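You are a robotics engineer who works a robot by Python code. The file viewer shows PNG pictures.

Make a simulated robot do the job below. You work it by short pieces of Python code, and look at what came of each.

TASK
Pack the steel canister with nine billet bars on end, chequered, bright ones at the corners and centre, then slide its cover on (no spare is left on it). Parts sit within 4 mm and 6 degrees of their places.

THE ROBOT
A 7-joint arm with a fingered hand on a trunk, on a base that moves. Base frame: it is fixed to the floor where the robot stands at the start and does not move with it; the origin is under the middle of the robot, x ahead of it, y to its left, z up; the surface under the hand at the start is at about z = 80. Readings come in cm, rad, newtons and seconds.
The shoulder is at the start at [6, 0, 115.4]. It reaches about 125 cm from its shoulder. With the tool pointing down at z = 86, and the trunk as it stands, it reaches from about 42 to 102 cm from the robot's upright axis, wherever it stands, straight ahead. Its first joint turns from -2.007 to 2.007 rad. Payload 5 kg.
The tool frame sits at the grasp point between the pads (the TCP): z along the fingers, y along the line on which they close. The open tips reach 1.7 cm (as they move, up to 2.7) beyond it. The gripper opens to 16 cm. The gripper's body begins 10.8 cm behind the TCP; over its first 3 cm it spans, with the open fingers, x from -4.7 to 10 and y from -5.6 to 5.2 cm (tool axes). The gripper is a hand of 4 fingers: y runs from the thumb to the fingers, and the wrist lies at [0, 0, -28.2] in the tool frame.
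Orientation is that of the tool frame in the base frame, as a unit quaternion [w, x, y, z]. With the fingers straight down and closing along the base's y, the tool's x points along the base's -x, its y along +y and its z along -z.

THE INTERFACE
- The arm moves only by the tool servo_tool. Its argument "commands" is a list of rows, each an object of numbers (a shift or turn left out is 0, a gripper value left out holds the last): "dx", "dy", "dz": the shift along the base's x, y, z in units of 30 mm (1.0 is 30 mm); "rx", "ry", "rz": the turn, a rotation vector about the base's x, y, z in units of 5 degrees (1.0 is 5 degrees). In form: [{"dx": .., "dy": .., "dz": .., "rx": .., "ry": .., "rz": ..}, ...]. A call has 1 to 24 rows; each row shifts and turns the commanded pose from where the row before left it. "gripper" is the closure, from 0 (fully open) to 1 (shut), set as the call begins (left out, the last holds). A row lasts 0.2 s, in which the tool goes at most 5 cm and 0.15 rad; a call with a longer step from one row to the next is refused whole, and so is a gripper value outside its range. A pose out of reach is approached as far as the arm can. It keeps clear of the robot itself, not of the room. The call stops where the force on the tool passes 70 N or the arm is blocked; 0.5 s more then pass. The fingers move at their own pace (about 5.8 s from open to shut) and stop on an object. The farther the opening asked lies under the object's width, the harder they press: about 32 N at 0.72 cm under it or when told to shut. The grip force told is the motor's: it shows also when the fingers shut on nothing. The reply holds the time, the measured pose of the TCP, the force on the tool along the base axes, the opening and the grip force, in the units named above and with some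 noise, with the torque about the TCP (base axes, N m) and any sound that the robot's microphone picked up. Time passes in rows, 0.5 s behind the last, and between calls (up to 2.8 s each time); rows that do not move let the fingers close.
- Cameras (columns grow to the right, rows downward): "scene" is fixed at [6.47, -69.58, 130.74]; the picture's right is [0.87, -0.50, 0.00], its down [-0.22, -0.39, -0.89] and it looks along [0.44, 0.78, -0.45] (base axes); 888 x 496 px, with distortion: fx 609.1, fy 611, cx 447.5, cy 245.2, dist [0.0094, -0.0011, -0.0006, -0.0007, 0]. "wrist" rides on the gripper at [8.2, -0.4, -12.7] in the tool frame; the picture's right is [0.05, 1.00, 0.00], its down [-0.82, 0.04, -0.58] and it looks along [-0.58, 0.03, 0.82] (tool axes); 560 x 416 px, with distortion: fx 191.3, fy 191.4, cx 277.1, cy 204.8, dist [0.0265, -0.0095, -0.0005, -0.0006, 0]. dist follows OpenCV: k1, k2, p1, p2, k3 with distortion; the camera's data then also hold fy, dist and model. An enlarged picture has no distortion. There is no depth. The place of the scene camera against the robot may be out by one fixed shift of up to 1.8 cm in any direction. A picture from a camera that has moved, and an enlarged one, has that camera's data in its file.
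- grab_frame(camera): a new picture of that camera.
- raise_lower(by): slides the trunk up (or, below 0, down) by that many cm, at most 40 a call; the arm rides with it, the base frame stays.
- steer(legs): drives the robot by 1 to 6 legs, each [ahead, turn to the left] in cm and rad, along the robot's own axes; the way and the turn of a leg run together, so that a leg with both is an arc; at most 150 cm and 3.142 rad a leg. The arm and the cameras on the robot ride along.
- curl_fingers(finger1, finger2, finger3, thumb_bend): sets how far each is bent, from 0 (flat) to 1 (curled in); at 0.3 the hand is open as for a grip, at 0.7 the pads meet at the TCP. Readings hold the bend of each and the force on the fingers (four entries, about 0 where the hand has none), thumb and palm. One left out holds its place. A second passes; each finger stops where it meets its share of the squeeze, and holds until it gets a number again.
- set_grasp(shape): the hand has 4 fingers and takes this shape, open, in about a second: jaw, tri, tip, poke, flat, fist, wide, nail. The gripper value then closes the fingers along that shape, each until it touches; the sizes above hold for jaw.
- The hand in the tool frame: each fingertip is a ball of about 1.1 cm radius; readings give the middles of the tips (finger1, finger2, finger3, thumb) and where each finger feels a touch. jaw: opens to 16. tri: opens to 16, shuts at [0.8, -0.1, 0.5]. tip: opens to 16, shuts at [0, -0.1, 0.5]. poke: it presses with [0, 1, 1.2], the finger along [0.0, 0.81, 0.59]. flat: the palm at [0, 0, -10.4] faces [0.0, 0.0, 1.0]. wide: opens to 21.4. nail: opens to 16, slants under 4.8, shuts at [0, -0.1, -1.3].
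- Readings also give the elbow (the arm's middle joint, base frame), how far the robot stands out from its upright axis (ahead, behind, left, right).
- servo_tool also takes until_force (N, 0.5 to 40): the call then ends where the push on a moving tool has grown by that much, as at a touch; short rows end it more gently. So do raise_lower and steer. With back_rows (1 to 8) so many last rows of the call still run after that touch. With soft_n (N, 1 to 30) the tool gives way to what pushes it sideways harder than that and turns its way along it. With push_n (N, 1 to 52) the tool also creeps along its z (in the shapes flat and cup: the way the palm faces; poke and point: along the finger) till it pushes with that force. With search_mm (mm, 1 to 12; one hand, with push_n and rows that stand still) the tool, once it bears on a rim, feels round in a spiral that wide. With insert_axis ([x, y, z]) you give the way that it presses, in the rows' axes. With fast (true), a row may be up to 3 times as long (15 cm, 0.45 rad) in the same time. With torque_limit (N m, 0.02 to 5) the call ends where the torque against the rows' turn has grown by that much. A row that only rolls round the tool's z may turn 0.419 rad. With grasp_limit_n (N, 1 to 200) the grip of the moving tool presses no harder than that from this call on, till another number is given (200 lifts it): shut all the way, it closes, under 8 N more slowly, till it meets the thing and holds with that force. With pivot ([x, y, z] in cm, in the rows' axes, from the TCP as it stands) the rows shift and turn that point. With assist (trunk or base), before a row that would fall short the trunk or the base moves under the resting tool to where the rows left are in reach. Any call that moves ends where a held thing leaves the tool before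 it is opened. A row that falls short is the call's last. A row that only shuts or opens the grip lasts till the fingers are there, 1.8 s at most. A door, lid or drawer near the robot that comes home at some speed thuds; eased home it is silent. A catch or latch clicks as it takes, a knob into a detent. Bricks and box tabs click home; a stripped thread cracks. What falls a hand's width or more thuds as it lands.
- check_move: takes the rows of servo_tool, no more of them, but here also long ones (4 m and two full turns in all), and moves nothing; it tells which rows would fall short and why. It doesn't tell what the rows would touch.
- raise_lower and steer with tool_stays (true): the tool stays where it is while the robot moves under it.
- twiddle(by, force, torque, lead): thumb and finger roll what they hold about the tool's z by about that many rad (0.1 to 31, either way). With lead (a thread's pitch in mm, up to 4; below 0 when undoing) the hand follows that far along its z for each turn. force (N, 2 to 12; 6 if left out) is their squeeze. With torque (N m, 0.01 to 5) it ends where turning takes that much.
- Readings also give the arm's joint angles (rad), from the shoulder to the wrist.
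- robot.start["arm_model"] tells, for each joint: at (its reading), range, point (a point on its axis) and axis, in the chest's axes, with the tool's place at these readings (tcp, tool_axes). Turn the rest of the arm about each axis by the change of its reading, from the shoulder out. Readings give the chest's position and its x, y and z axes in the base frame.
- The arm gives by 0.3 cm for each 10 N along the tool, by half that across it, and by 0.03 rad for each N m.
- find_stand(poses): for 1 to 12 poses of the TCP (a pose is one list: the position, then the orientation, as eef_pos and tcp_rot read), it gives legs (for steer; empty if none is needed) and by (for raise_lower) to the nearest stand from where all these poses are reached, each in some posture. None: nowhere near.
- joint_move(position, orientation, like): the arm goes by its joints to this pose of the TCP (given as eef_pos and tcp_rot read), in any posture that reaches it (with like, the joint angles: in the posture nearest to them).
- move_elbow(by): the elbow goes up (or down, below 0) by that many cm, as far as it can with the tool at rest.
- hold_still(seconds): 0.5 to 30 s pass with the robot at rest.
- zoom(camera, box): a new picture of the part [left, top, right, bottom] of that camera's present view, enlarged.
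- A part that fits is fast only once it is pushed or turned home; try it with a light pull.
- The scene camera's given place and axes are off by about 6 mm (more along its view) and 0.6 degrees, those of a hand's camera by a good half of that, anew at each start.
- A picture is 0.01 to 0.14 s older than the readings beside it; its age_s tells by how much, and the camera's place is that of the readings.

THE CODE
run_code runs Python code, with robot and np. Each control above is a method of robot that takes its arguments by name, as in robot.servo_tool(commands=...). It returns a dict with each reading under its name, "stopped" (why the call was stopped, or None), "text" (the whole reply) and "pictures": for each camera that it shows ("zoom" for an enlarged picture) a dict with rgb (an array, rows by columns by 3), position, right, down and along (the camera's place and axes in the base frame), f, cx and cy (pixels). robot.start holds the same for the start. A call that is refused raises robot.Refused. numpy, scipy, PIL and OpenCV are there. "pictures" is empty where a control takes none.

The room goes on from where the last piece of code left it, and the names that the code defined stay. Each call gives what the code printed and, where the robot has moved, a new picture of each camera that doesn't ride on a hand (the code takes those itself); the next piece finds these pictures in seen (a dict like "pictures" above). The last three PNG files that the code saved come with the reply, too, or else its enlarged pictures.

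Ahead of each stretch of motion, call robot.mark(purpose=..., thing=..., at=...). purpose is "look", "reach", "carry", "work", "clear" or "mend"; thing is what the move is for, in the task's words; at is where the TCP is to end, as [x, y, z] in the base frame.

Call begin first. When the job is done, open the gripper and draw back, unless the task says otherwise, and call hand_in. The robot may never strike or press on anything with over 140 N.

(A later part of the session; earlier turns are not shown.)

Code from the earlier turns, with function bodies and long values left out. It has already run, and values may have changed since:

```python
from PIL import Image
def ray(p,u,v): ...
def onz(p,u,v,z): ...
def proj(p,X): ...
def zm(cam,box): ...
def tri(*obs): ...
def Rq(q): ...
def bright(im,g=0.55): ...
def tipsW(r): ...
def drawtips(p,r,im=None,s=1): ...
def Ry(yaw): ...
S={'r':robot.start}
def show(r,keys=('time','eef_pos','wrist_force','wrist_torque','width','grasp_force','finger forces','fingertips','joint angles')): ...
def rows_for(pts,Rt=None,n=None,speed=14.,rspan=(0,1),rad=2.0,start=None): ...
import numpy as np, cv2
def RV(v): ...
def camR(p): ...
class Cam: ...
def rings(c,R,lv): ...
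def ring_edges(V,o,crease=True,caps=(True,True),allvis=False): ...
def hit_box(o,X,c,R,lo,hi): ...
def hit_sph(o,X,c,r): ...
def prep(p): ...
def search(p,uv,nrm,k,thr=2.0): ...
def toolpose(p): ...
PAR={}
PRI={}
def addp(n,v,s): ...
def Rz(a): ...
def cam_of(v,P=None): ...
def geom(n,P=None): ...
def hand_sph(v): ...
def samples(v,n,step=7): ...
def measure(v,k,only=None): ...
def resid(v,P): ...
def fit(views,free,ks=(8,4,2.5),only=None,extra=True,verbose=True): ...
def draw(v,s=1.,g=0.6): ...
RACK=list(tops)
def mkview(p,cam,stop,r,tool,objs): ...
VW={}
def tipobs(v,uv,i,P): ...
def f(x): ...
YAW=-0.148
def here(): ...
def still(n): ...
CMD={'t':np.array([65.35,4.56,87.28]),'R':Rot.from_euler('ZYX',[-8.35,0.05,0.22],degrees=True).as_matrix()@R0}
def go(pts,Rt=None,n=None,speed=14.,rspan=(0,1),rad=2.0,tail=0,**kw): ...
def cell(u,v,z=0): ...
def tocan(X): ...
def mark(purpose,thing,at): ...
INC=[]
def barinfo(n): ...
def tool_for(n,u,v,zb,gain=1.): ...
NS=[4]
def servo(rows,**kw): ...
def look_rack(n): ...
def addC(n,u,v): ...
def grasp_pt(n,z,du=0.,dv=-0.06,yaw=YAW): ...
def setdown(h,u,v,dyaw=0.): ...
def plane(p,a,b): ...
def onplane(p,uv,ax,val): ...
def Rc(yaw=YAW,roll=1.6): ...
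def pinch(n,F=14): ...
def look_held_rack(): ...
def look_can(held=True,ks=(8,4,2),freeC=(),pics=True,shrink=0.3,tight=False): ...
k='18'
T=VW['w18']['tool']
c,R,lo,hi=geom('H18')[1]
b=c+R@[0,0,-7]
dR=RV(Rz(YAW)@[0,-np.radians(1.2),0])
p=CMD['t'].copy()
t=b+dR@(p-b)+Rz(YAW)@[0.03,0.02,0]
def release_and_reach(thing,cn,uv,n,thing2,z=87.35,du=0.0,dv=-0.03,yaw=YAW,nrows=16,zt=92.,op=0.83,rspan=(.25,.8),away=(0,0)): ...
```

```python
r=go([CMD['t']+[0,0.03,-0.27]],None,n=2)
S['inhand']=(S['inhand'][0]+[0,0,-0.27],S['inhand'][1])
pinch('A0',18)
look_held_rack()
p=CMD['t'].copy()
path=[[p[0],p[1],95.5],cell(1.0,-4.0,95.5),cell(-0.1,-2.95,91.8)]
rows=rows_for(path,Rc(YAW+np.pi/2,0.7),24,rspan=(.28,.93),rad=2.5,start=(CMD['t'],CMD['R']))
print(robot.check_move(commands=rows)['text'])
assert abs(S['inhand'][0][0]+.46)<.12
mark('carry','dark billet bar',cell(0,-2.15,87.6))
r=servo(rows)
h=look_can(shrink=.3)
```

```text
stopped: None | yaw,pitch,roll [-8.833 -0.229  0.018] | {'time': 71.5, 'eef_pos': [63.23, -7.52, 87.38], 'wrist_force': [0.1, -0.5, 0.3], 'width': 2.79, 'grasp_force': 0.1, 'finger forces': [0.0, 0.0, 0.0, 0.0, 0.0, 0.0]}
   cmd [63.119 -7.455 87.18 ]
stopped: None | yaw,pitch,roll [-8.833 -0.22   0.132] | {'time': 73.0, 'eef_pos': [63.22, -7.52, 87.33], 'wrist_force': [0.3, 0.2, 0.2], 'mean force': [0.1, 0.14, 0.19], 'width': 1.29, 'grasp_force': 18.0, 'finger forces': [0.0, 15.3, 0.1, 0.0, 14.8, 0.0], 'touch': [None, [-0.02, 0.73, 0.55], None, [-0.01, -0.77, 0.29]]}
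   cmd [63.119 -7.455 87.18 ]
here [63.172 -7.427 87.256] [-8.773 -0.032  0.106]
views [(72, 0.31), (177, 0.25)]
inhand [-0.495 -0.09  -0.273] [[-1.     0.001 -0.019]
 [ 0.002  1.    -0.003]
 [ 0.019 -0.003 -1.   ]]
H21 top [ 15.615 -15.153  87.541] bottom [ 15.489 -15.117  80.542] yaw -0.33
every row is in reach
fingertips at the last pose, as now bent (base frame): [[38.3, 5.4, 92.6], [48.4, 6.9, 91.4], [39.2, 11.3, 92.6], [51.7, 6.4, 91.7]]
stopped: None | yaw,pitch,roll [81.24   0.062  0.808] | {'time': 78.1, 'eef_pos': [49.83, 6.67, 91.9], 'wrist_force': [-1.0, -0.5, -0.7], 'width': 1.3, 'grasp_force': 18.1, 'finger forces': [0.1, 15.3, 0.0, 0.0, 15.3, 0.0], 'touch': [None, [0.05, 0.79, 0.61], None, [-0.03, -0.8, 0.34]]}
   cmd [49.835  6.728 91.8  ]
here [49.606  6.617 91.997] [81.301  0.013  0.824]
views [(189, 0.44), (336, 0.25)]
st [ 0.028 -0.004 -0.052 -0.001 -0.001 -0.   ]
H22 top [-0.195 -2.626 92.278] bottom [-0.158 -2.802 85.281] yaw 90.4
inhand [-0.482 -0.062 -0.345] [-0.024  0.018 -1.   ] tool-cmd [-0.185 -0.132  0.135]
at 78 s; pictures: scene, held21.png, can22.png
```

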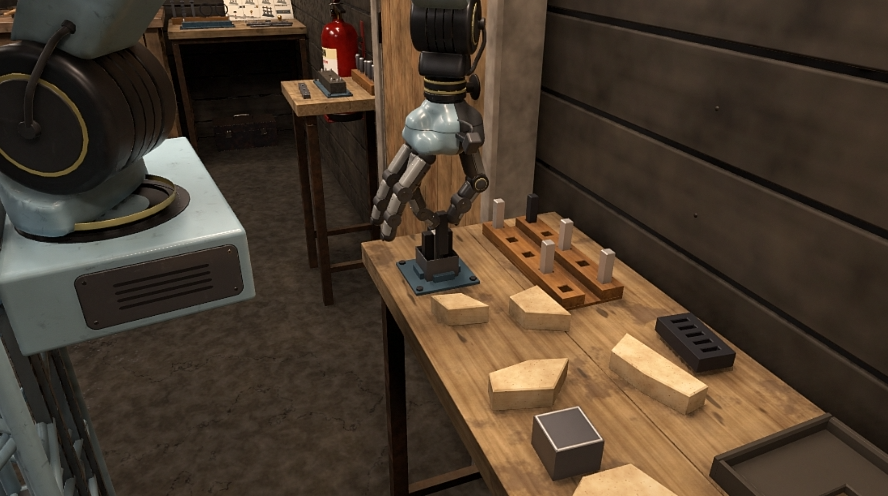

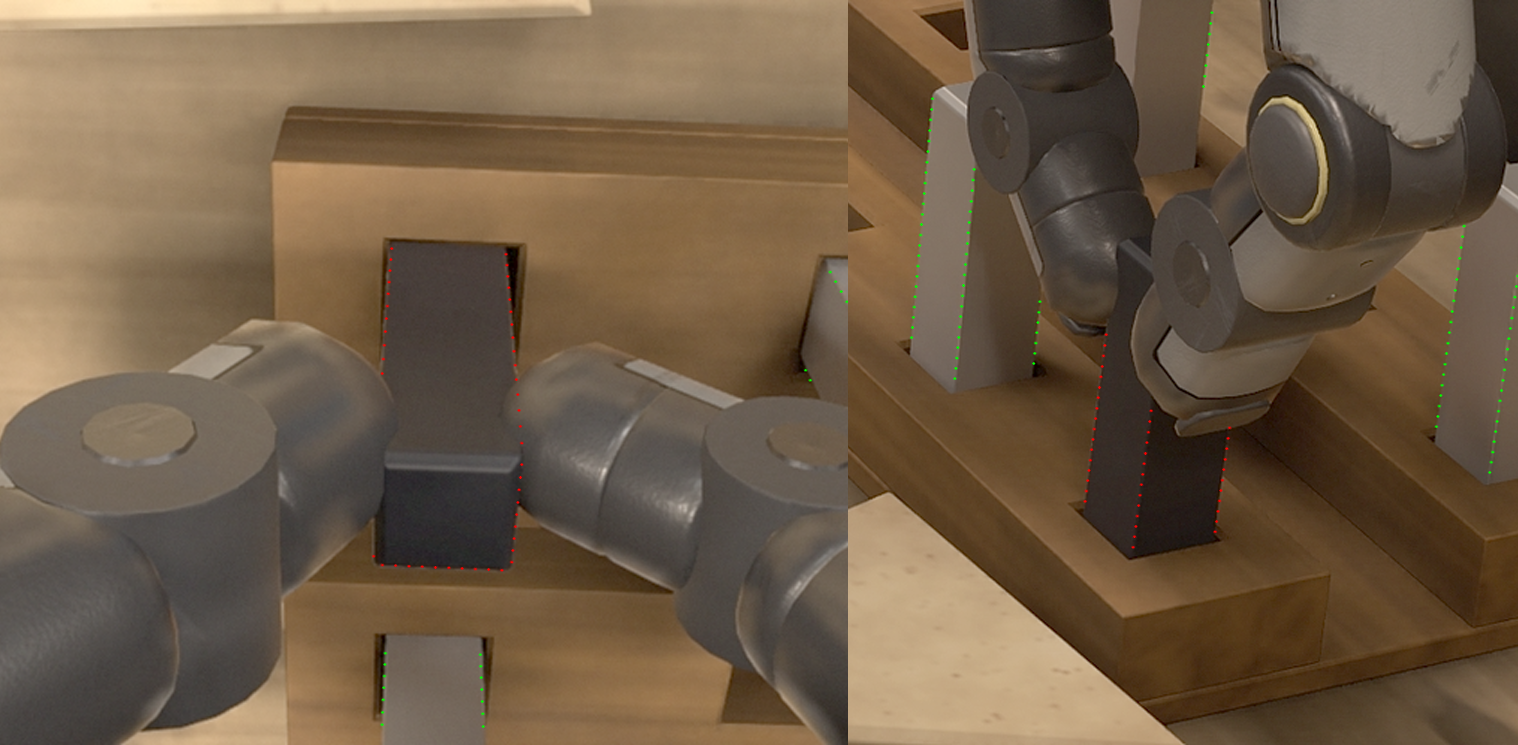

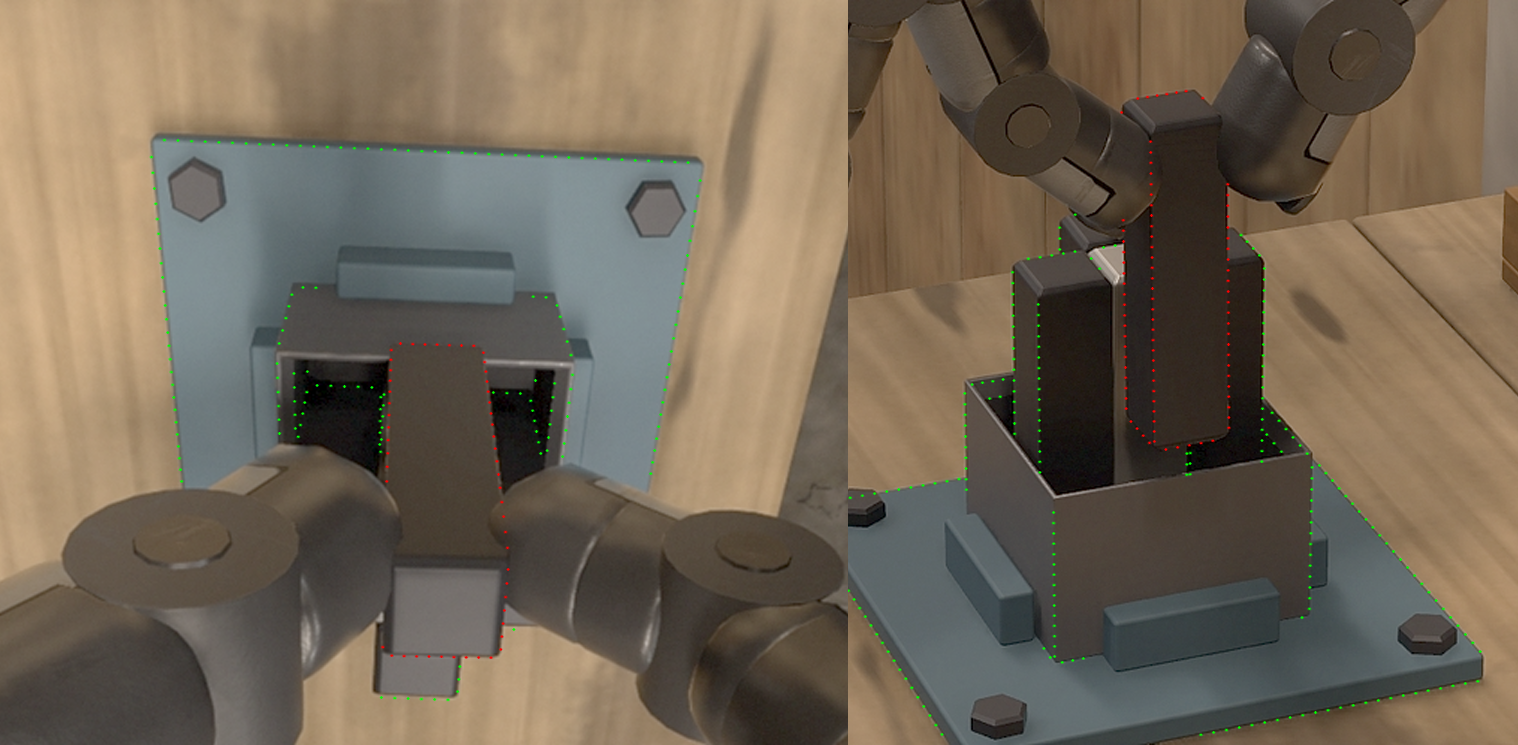

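```python
t,Rt=tool_for(h,-0.03,-1.69,81.25,gain=.9)
r=go([t+[0,0,3.5],t],Rt,n=14,rad=.25,rspan=(0,.3),until_force=3)
h=look_can(tight=True,shrink=.3)
```

```text
stopped: None | yaw,pitch,roll [81.232 -1.33   0.671] | {'time': 81.2, 'eef_pos': [50.14, 7.62, 88.04], 'wrist_force': [0.9, 0.1, -1.3], 'width': 1.3, 'grasp_force': 17.9, 'finger forces': [0.0, 15.4, 0.1, 0.0, 15.8, 0.0], 'touch': [None, [-0.05, 0.72, 0.62], None, [-0.05, -0.83, 0.27]]}
   cmd [50.131  7.659 87.764]
here [50.051  7.655 87.894] [81.332 -1.396  0.811]
views [(178, 0.25), (262, 0.25)]
st [-0.08  -0.056 -0.033 -0.001 -0.    -0.   ]
H23 top [-0.022 -1.629 88.192] bottom [-0.006 -1.571 81.192] yaw 89.96
inhand [-0.466 -0.057 -0.334] [-0.015  0.016 -1.   ] tool-cmd [-0.157 -0.078  0.084]
at 81 s; pictures: scene, can23.png
```

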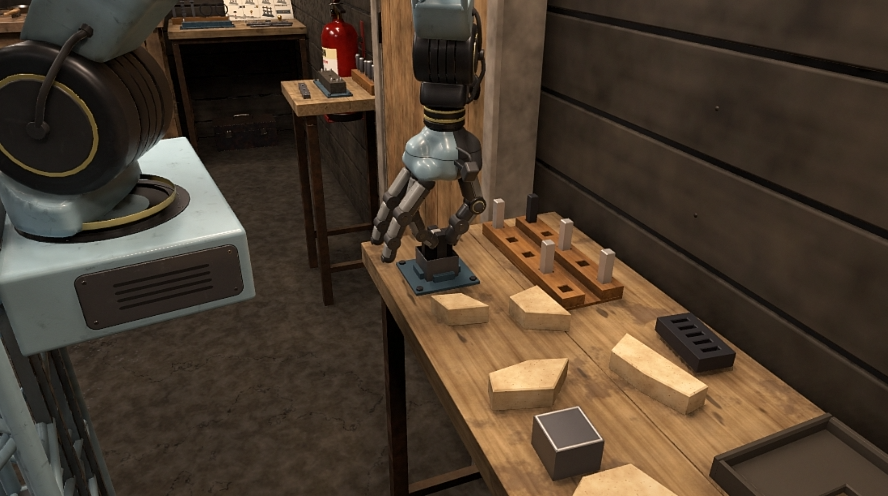

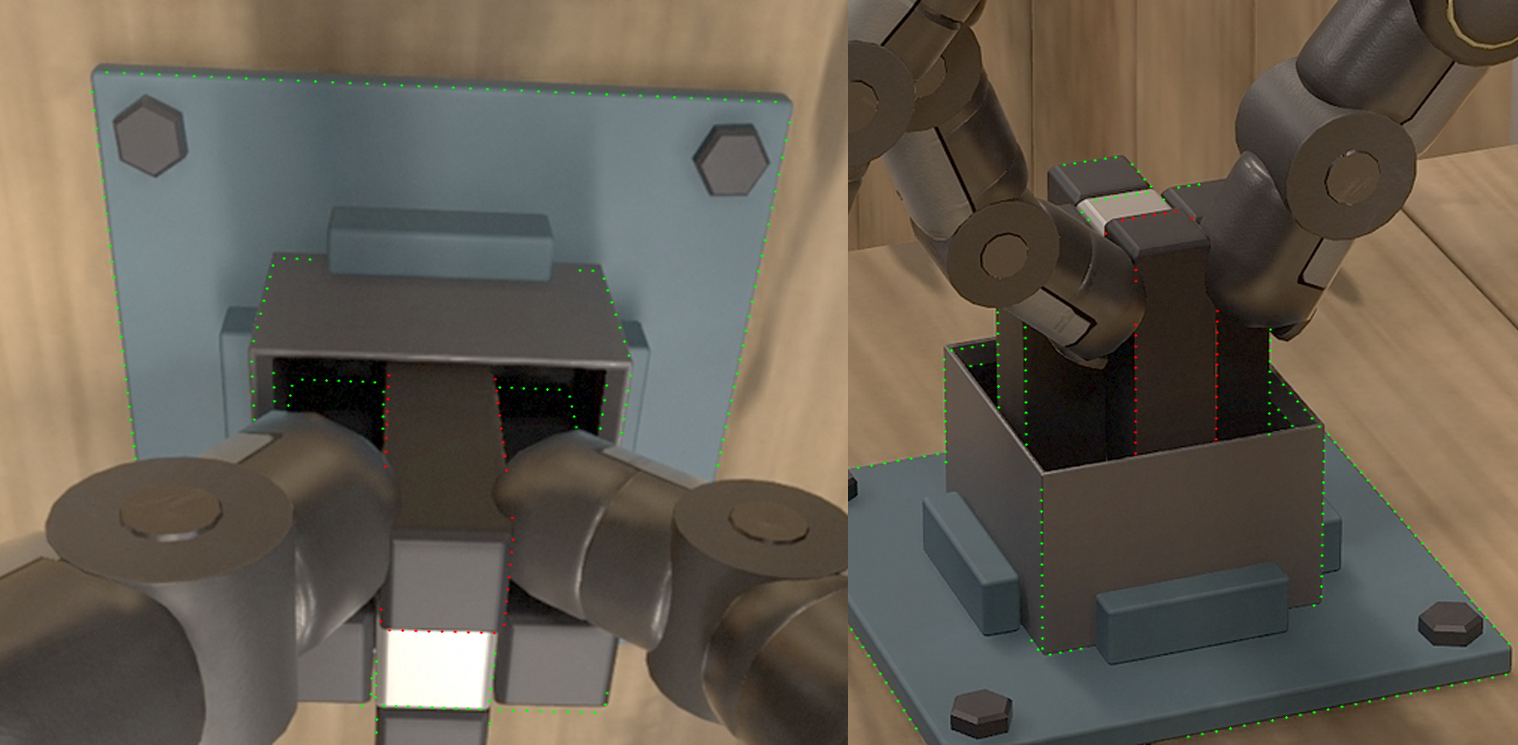

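```python
r=setdown(h,0.0,-1.60)
h=look_can(tight=True,shrink=.3,freeC=INC)
```

```text
H23 top [-0.022 -1.629 88.192] bottom [-0.006 -1.571 81.192] yaw 89.96
stopped: stopped in row 7: the force on the tool changed by as much as was asked; the commanded pose now lies on the row's line, as far along as the tool got | yaw,pitch,roll [81.232 -1.33   0.671] | {'time': 83.1, 'eef_pos': [50.18, 7.47, 87.68], 'wrist_force': [0.4, -0.4, 0.7], 'width': 1.32, 'grasp_force': 18.0, 'finger forces': [0.1, 16.1, 0.0, 0.0, 16.2, 0.0], 'touch': [None, [0.03, 0.78, 0.53], None, [0.05, -0.83, 0.32]]}
   cmd [50.132  7.629 87.618]
here [50.033  7.616 87.618] [81.321 -1.356  0.804]
views [(168, 0.23), (274, 0.25)]
st [-0.032  0.015 -0.129 -0.    -0.    -0.   ]
H24 top [-0.006 -1.572 87.854] bottom [ 0.089 -1.602 80.855] yaw 89.98
inhand [-0.469 -0.047 -0.356] [-0.028  0.027 -0.999] tool-cmd [-0.124  0.001 -0.13 ]
Cf top [ 1.675  0.007 87.855] bottom [ 1.675  0.007 80.855] yaw 0.04
Cc top [ 0.016  0.027 87.859] bottom [ 0.016  0.027 80.859] yaw -0.17
Cn top [-1.58   0.034 87.859] bottom [-1.58   0.033 80.859] yaw -0.38
Cl top [ 0.011  1.639 87.858] bottom [ 0.011  1.639 80.858] yaw -0.3
at 83 s; pictures: scene, can24.png
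```

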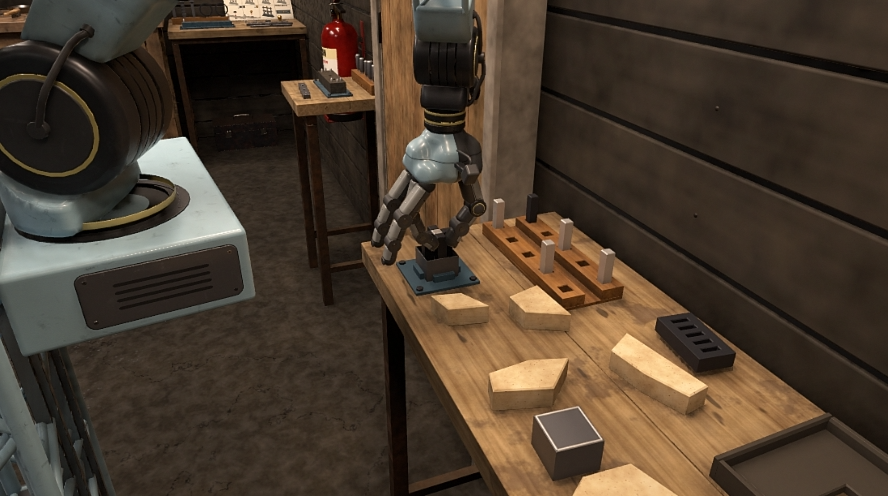

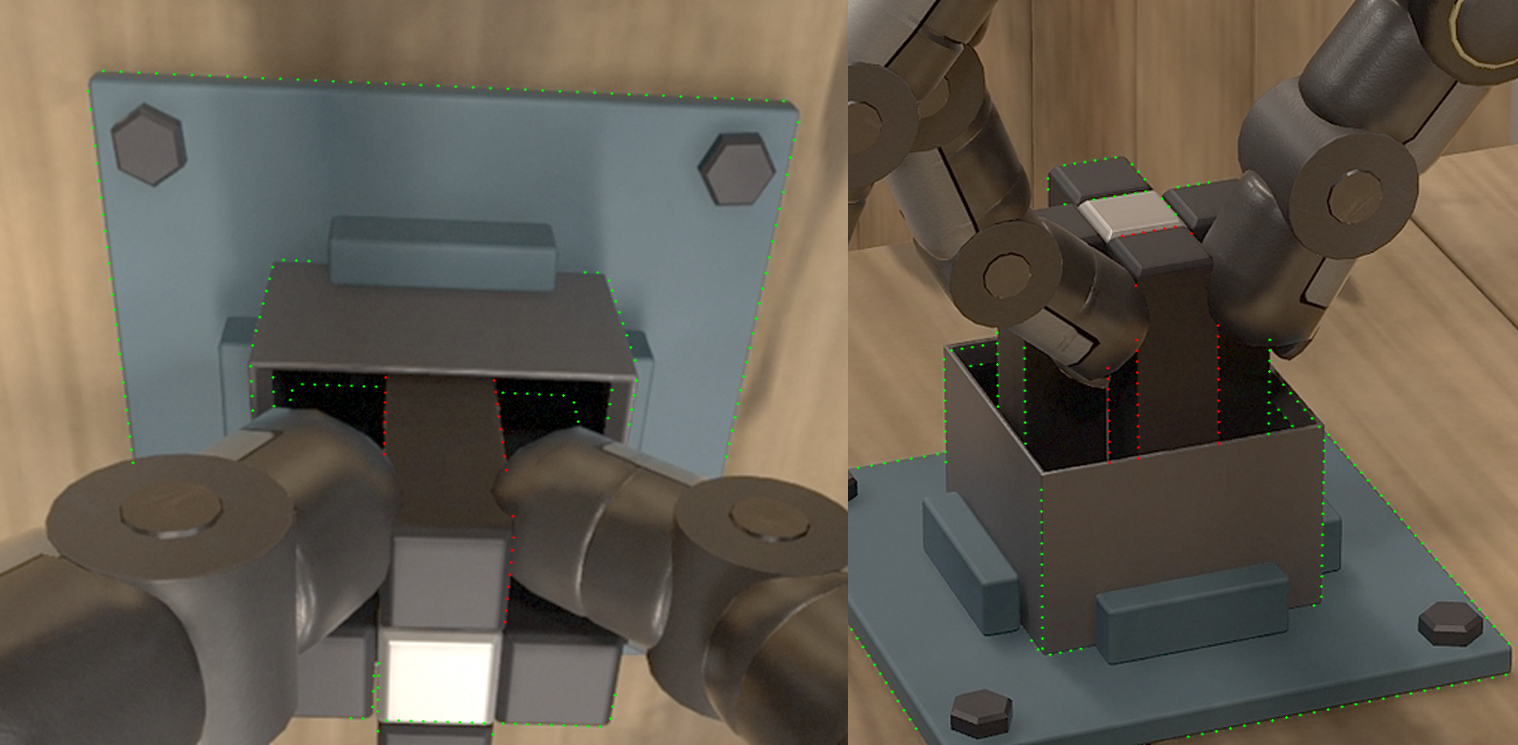

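```python
v=VW['s17b'];c=cam_of(v);t,R=v['tool'];t=t+PAR['st_17'][:3]
for nm,uv in [('thumb nail',((500+203)/2.2,341/2.2)),('finger nail',((500+462)/2.2,298/2.2))]:
    o=(c.t-t)@R;d=c.ray(*uv)@R
    for x in (0,-0.6): print(nm,o+d*(x-o[0])/d[0])
release_and_reach('dark billet bar','Cr',(0.05,-1.6),'A1','bright billet bar',du=0.0,z=87.3,nrows=24,rspan=(.18,.80),away=(0,-.3))
fit([VW['s%d'%NS[0]]],INC,ks=(3,2),extra=False)
for n in INC: barinfo(n)
```

```text
thumb nail [ 0.    -2.019  2.051]
thumb nail [-0.6   -2.221  1.769]
finger nail [0.    1.396 1.973]
finger nail [-0.6    1.17   1.692]
stopped: None | yaw,pitch,roll [81.232 -1.33   0.671] | {'time': 84.6, 'eef_pos': [50.18, 7.48, 87.69], 'wrist_force': [0.1, -0.1, 0.5], 'mean force': [-0.15, -0.27, 0.42], 'width': 2.75, 'grasp_force': 0.1, 'finger forces': [0.0, 0.0, 0.0, 0.1, 0.0, 0.1]}
   cmd [50.132  7.629 87.618]
stopped: None | yaw,pitch,roll [-8.261 -0.123 -0.106] | {'time': 89.9, 'eef_pos': [64.52, -1.58, 87.27], 'wrist_force': [0.3, -0.3, -0.1], 'width': 2.68, 'grasp_force': 0.0, 'finger forces': [0.1, 0.0, 0.0, 0.1, 0.0, 0.1]}
   cmd [64.434 -1.592 87.3  ]
here [64.512 -1.518 87.185] [-8.379 -0.178 -0.091]
views [(56, 0.44)]
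st [-0.026 -0.041 -0.046  0.     0.     0.   ] bar in tool [ 0.045 -0.011 -0.36 ]
views [(328, 0.19)]
Cf top [ 1.67  -0.016 87.858] bottom [ 1.67  -0.016 80.858] yaw 0.12
Cc top [ 0.016  0.025 87.859] bottom [ 0.016  0.025 80.859] yaw 0.0
Cn top [-1.585  0.001 87.859] bottom [-1.583 -0.    80.859] yaw -0.39
Cl top [ 0.013  1.641 87.858] bottom [ 0.013  1.641 80.858] yaw -0.27
Cr top [ 0.068 -1.596 87.859] bottom [ 0.067 -1.595 80.859] yaw -0.79
at 90 s; pictures: scene, rack25.png
```

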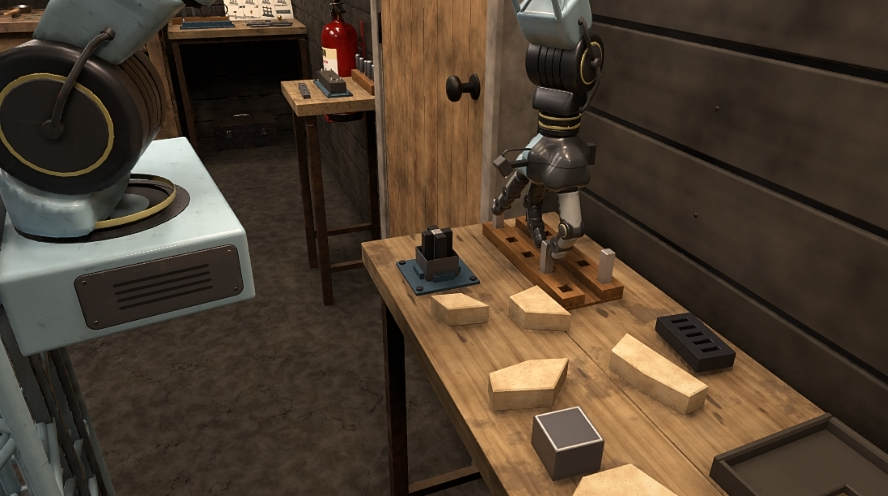

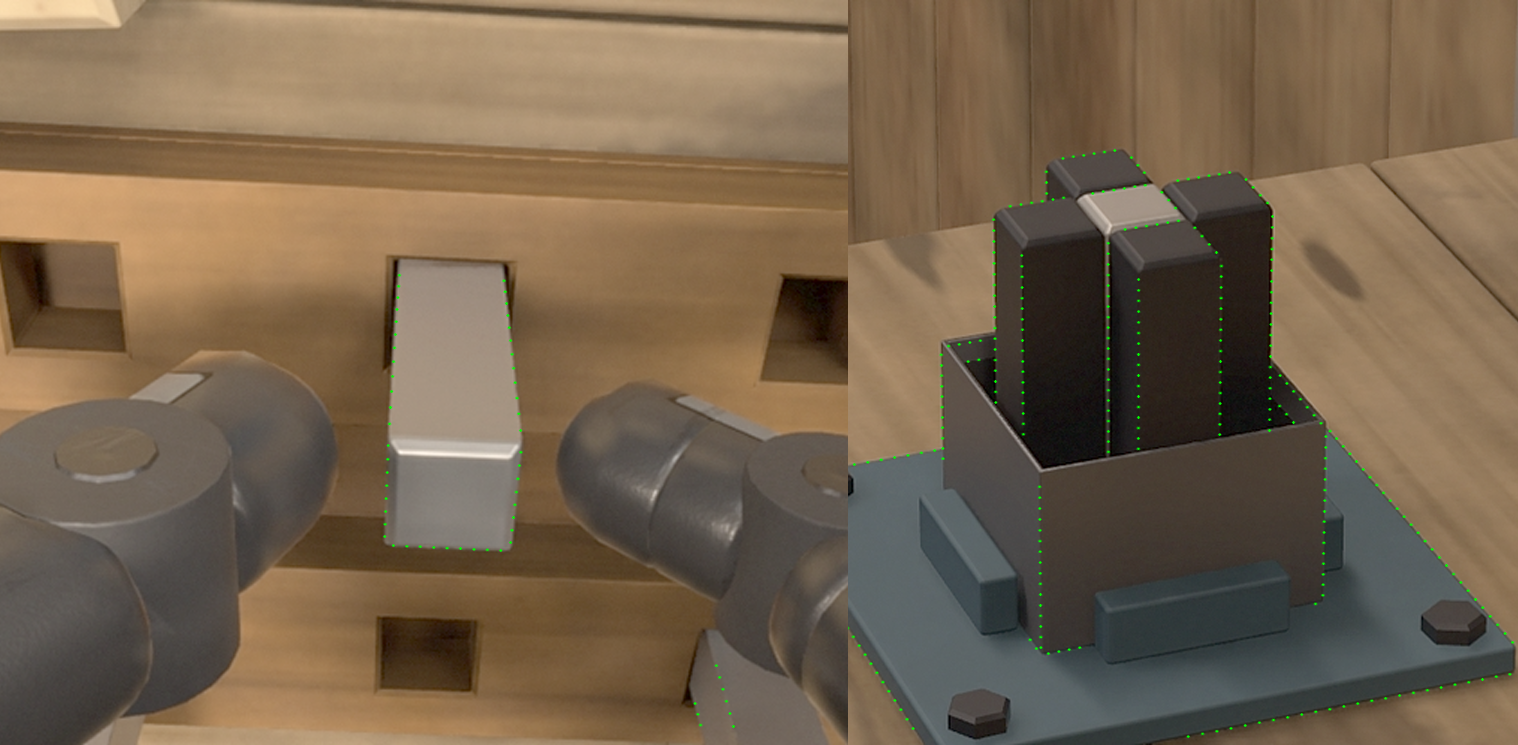

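```python
def pinch(n,F=14):
    r=servo(still(1),gripper=1.0,grasp_limit_n=F)
    assert r['finger forces'][1]>F*.5 and r['width']>0.7
    RACK.remove(n)
    tb,Rb=S['inhand'];y=(r['touch'][1][1]+r['touch'][3][1])/2
    S['inhand']=(np.array([tb[0],y,tb[2]-0.04]),RV([0.02,0,0])@Rb)
pinch('A1')
p=CMD['t'].copy();mark('carry','bright billet bar',cell(1.68,-1.65,89.9))
r=go([[p[0],p[1],92.8],cell(4,-3,92.6),cell(2.4,-2.3,91.6)],Rc(YAW,1.1),n=13,rad=2.0,rspan=(.35,.9))
h=look_can(shrink=.1)
```

```text
stopped: None | yaw,pitch,roll [-8.261 -0.123 -0.106] | {'time': 91.4, 'eef_pos': [64.5, -1.59, 87.08], 'wrist_force': [-0.8, 0.3, 1.0], 'mean force': [0.1, 0.01, 0.11], 'width': 1.13, 'grasp_force': 14.0, 'finger forces': [0.0, 13.2, 0.0, 0.0, 13.0, 0.1], 'touch': [None, [0.06, 1.05, 0.62], None, [-0.03, -0.63, 0.4]]}
   cmd [64.434 -1.592 87.3  ]
stopped: None | yaw,pitch,roll [-8.261 -0.04   1.037] | {'time': 94.4, 'eef_pos': [52.52, 7.0, 91.6], 'wrist_force': [0.0, 0.6, -0.9], 'width': 1.12, 'grasp_force': 14.2, 'finger forces': [0.0, 12.9, 0.0, 0.0, 12.9, 0.0], 'touch': [None, [0.0, 1.05, 0.59], None, [-0.02, -0.63, 0.41]]}
   cmd [52.403  7.008 91.6  ]
here [52.459  7.033 91.51 ] [-8.274  0.015  1.085]
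views [(292, 0.34), (390, 0.25)]
st [-0.115  0.053 -0.061  0.001 -0.001  0.001]
H26 top [ 2.313 -2.066 91.869] bottom [ 2.267 -2.264 84.872] yaw 0.43
inhand [ 0.026  0.15  -0.411] [-0.007  0.049 -0.999] tool-cmd [-0.047  0.1   -0.144]
at 94 s; pictures: scene, can26.png
```

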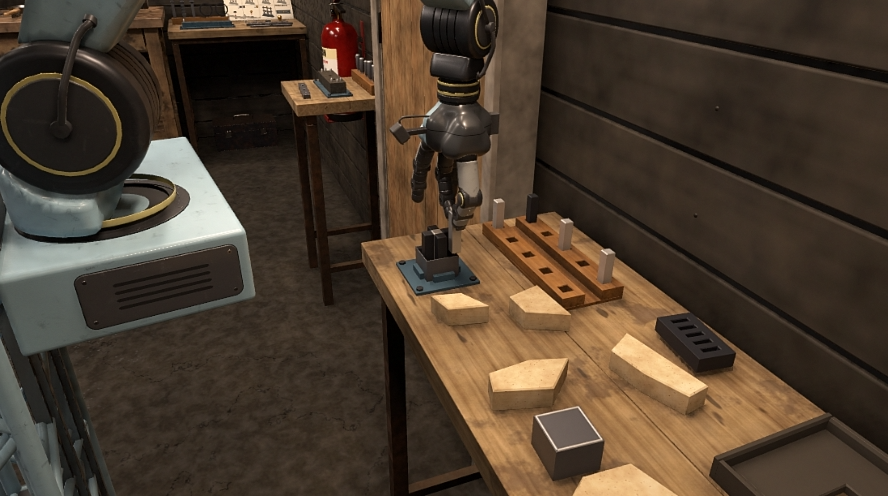

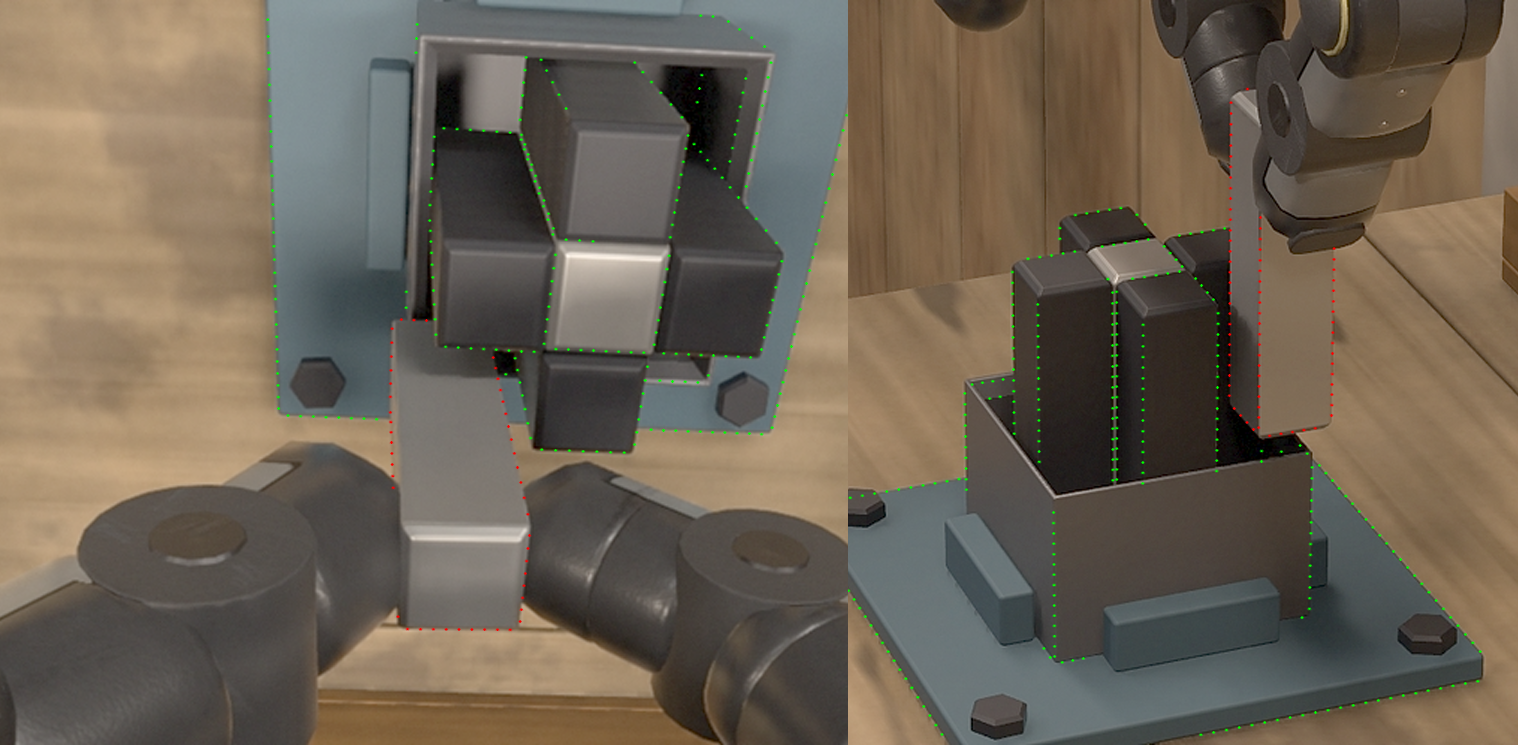

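```python
t,Rt=tool_for(h,1.66,-1.65,83.2)
r=go([t+[0,0,1.3],t],Rt,n=10,rad=.2,rspan=(0,.4),until_force=3)
h=look_can(tight=True,shrink=.1,freeC=['Cr','Cf'])
```

```text
stopped: None | yaw,pitch,roll [-8.843 -0.509  2.338] | {'time': 96.7, 'eef_pos': [51.7, 7.56, 89.86], 'wrist_force': [0.2, 1.1, -1.7], 'width': 1.12, 'grasp_force': 14.1, 'finger forces': [0.0, 13.0, 0.0, 0.0, 12.6, 0.0], 'touch': [None, [0.02, 0.96, 0.68], None, [-0.03, -0.61, 0.42]]}
   cmd [51.818  7.521 89.925]
here [51.77  7.58 89.98] [-8.898 -0.37   2.585]
views [(259, 0.31), (350, 0.25)]
st [-0.063 -0.04  -0.124  0.001 -0.001  0.   ]
H27 top [ 1.58  -1.743 90.307] bottom [ 1.665 -1.672 83.308] yaw -0.09
inhand [ 0.057  0.138 -0.441] [ 0.005  0.036 -0.999] tool-cmd [-0.105  0.032 -0.065]
Cr top [ 0.045 -1.578 87.854] bottom [ 0.046 -1.585 80.854] yaw -1.07
Cf top [ 1.701 -0.029 87.859] bottom [ 1.701 -0.029 80.859] yaw 0.01
at 97 s; pictures: scene, can27.png
```

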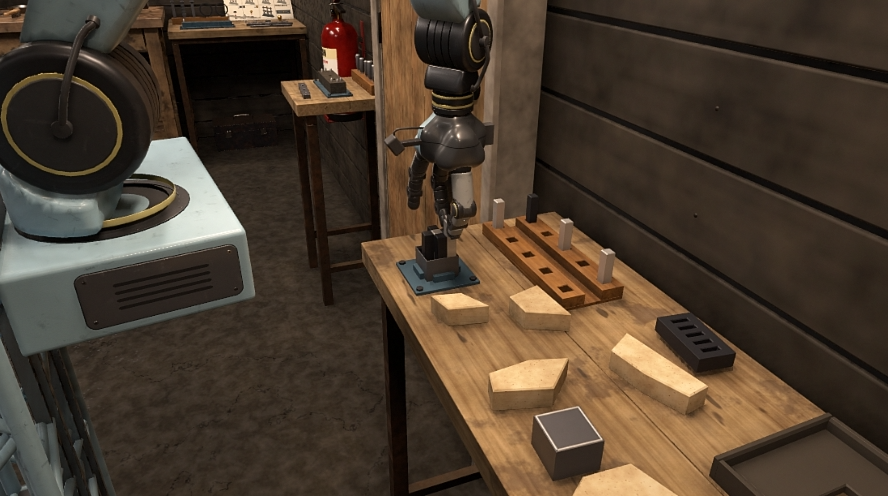

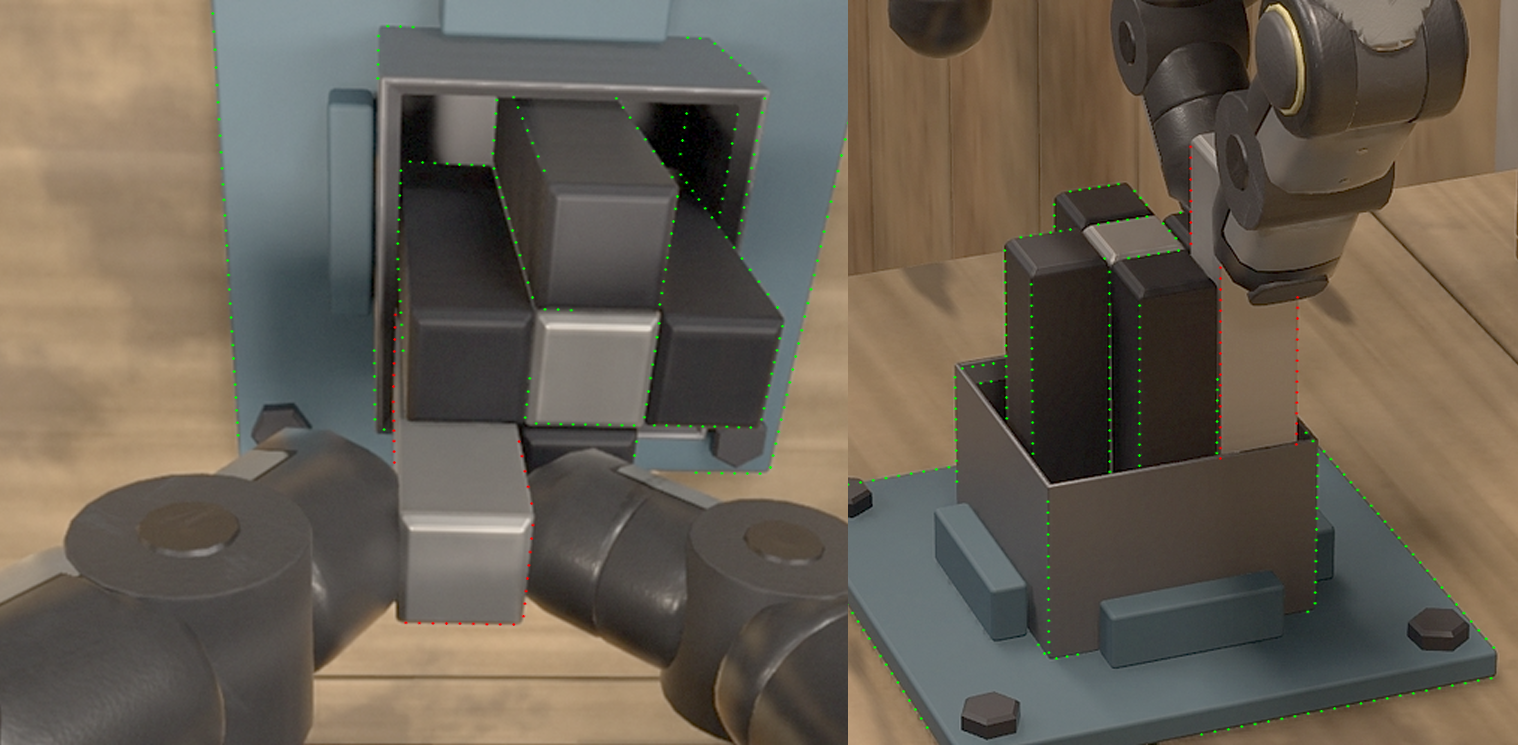

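```python
mark('clear','bright billet bar',CMD['t']+[0,0,2.5])
r=servo(still(1),gripper=0.83)
addC('Cfr',1.67,-1.67)
h=look_can(held=False,ks=(4,2),shrink=.1,freeC=INC)
```

```text
stopped: None | yaw,pitch,roll [-8.843 -0.509  2.338] | {'time': 98.2, 'eef_pos': [51.72, 7.57, 89.85], 'wrist_force': [-0.7, 0.4, 0.3], 'mean force': [0.03, 0.12, -0.52], 'width': 2.75, 'grasp_force': 0.0, 'finger forces': [0.0, 0.1, 0.1, 0.0, 0.0, 0.0]}
   cmd [51.818  7.521 89.925]
here [51.779  7.587 89.96 ] [-8.899 -0.371  2.573]
views [(248, 0.31), (345, 0.12)]
st [-0.056 -0.033 -0.096  0.    -0.001  0.   ]
Cf top [ 1.692 -0.019 87.857] bottom [ 1.692 -0.019 80.857] yaw -0.06
Cc top [ 0.019  0.034 87.861] bottom [ 0.018  0.035 80.861] yaw -0.51
Cn top [-1.582  0.012 87.861] bottom [-1.582  0.01  80.861] yaw -0.62
Cl top [ 0.021  1.656 87.856] bottom [ 0.02   1.656 80.856] yaw 0.12
Cr top [ 0.065 -1.596 87.857] bottom [ 0.063 -1.6   80.857] yaw 0.93
Cfr top [ 1.683 -1.62  87.862] bottom [ 1.682 -1.621 80.862] yaw -0.49
at 98 s; pictures: scene, can28.png
```

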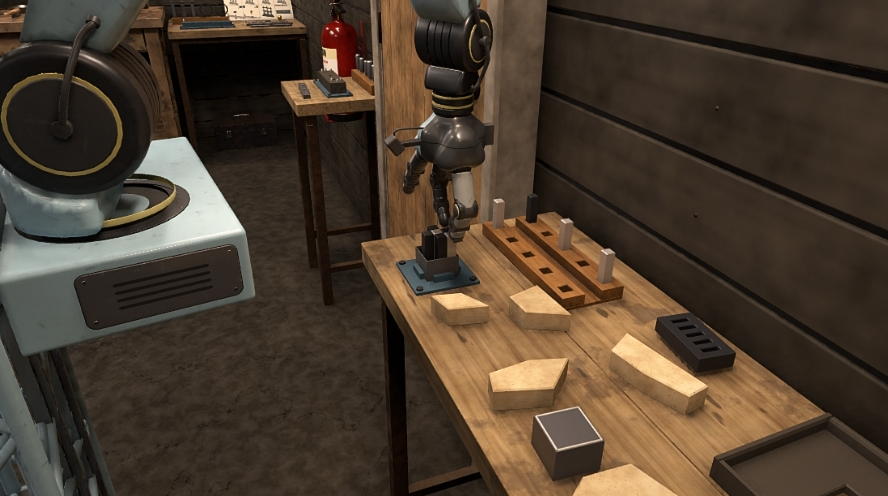

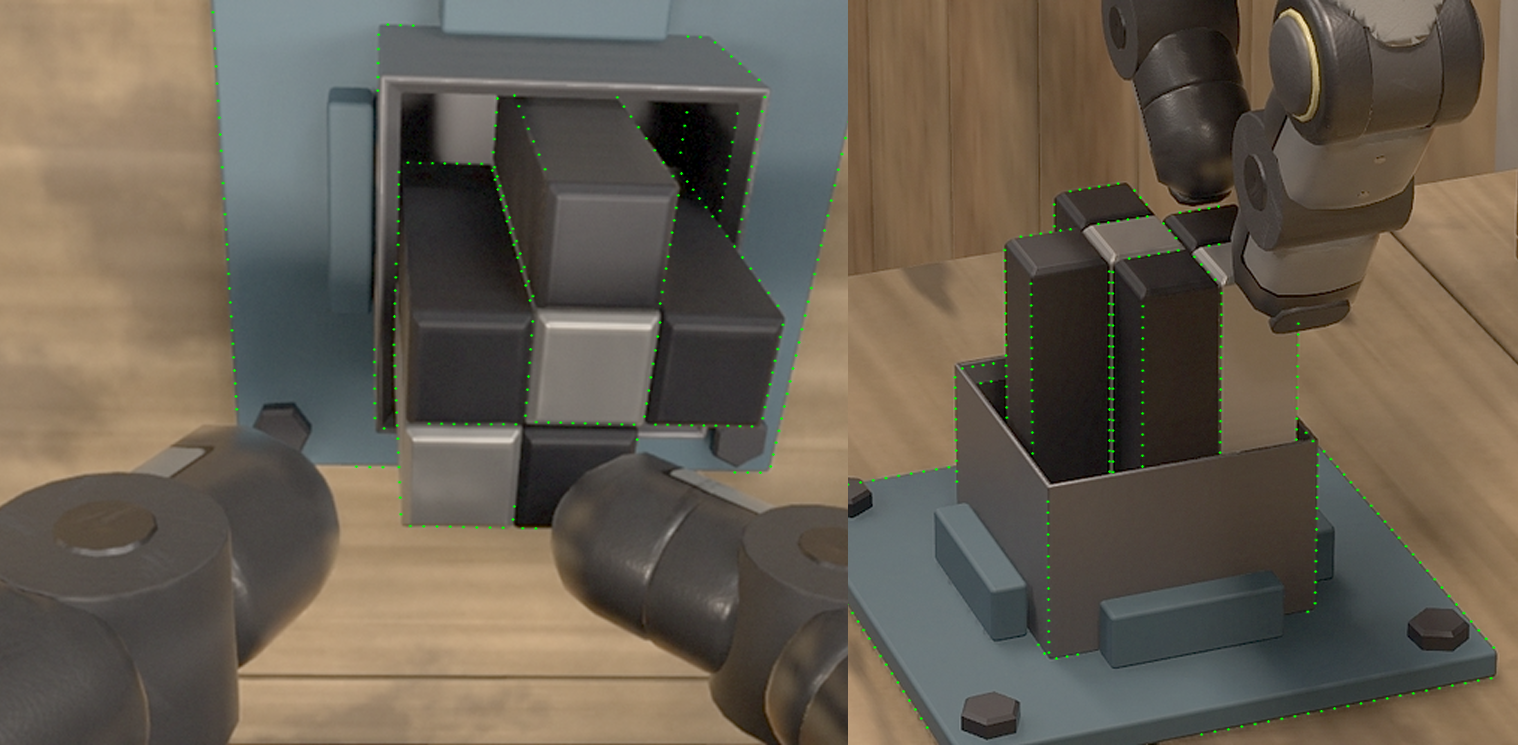

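```python
def reach(n,z=87.45,nrows=13,du=0.,dv=-0.03):
    p=CMD['t'].copy();g=grasp_pt(n,z,du=du,dv=dv)
    mark('reach','bright billet bar',g)
    r=go([[p[0],p[1],92],[g[0],g[1],92],g],Ry(YAW),n=nrows,rad=2,rspan=(.2,.7),gripper=0.83)
    look_rack(n)
reach('A4')
```

```text
stopped: None | yaw,pitch,roll [-8.719 -0.22   0.132] | {'time': 101.3, 'eef_pos': [67.09, 16.43, 87.4], 'wrist_force': [0.2, -0.1, 0.7], 'width': 2.8, 'grasp_force': 0.2, 'finger forces': [0.0, 0.1, 0.0, 0.0, 0.0, 0.0]}
   cmd [67.03  16.306 87.45 ]
here [66.971 16.364 87.32 ] [-8.59  -0.062  0.13 ]
views [(60, 0.48)]
st [ 0.001  0.127 -0.086  0.     0.    -0.   ] bar in tool [-0.084 -0.144 -0.256]
at 101 s; pictures: scene, rack29.png
```

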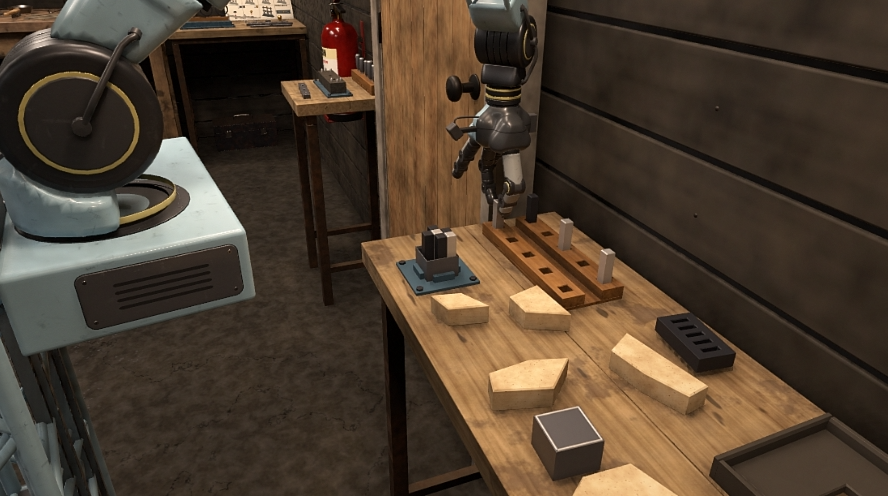

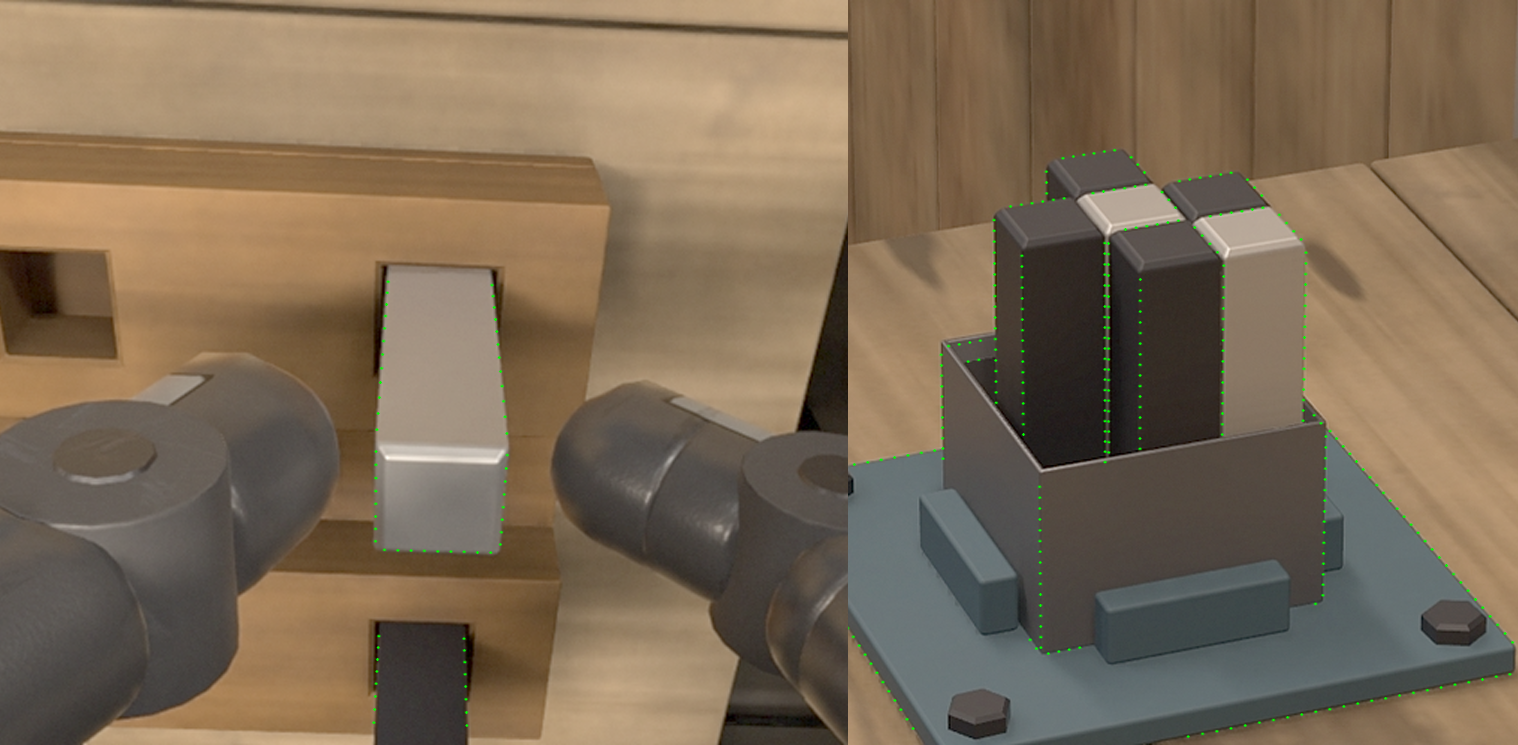

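```python
pinch('A4')
p=CMD['t'].copy();mark('carry','bright billet bar',cell(1.65,1.65,89.9))
r=go([[p[0],p[1],92.8],cell(4,3.2,92.6),cell(2.3,2.3,91.6)],Rc(YAW,1.8),n=13,rad=2.0,rspan=(.35,.9))
h=look_can(shrink=.1)
```

```text
stopped: None | yaw,pitch,roll [-8.719 -0.22   0.132] | {'time': 102.8, 'eef_pos': [67.08, 16.42, 87.39], 'wrist_force': [-0.1, 0.0, 0.5], 'mean force': [-0.27, 0.01, 0.15], 'width': 1.31, 'grasp_force': 13.6, 'finger forces': [0.0, 12.0, 0.0, 0.1, 11.9, 0.0], 'touch': [None, [0.05, 0.86, 0.5], None, [-0.03, -0.72, 0.4]]}
   cmd [67.03  16.306 87.45 ]
stopped: None | yaw,pitch,roll [-8.491 -0.101  1.731] | {'time': 105.9, 'eef_pos': [53.01, 11.57, 91.63], 'wrist_force': [0.8, -0.4, -1.0], 'width': 1.32, 'grasp_force': 14.1, 'finger forces': [0.0, 11.8, 0.0, 0.0, 11.8, 0.0], 'touch': [None, [0.01, 0.87, 0.5], None, [0.0, -0.74, 0.4]]}
   cmd [52.973 11.573 91.6  ]
here [53.008 11.588 91.493] [-8.548  0.053  1.687]
views [(268, 0.49), (313, 0.25)]
st [-0.043  0.13   0.068  0.    -0.001  0.001]
H30 top [ 2.413  2.467 91.861] bottom [ 2.376  2.423 84.862] yaw 0.41
inhand [-0.126  0.024 -0.289] [-0.005  0.036 -0.999] tool-cmd [ 0.009  0.153 -0.028]
at 106 s; pictures: scene, can30.png
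```

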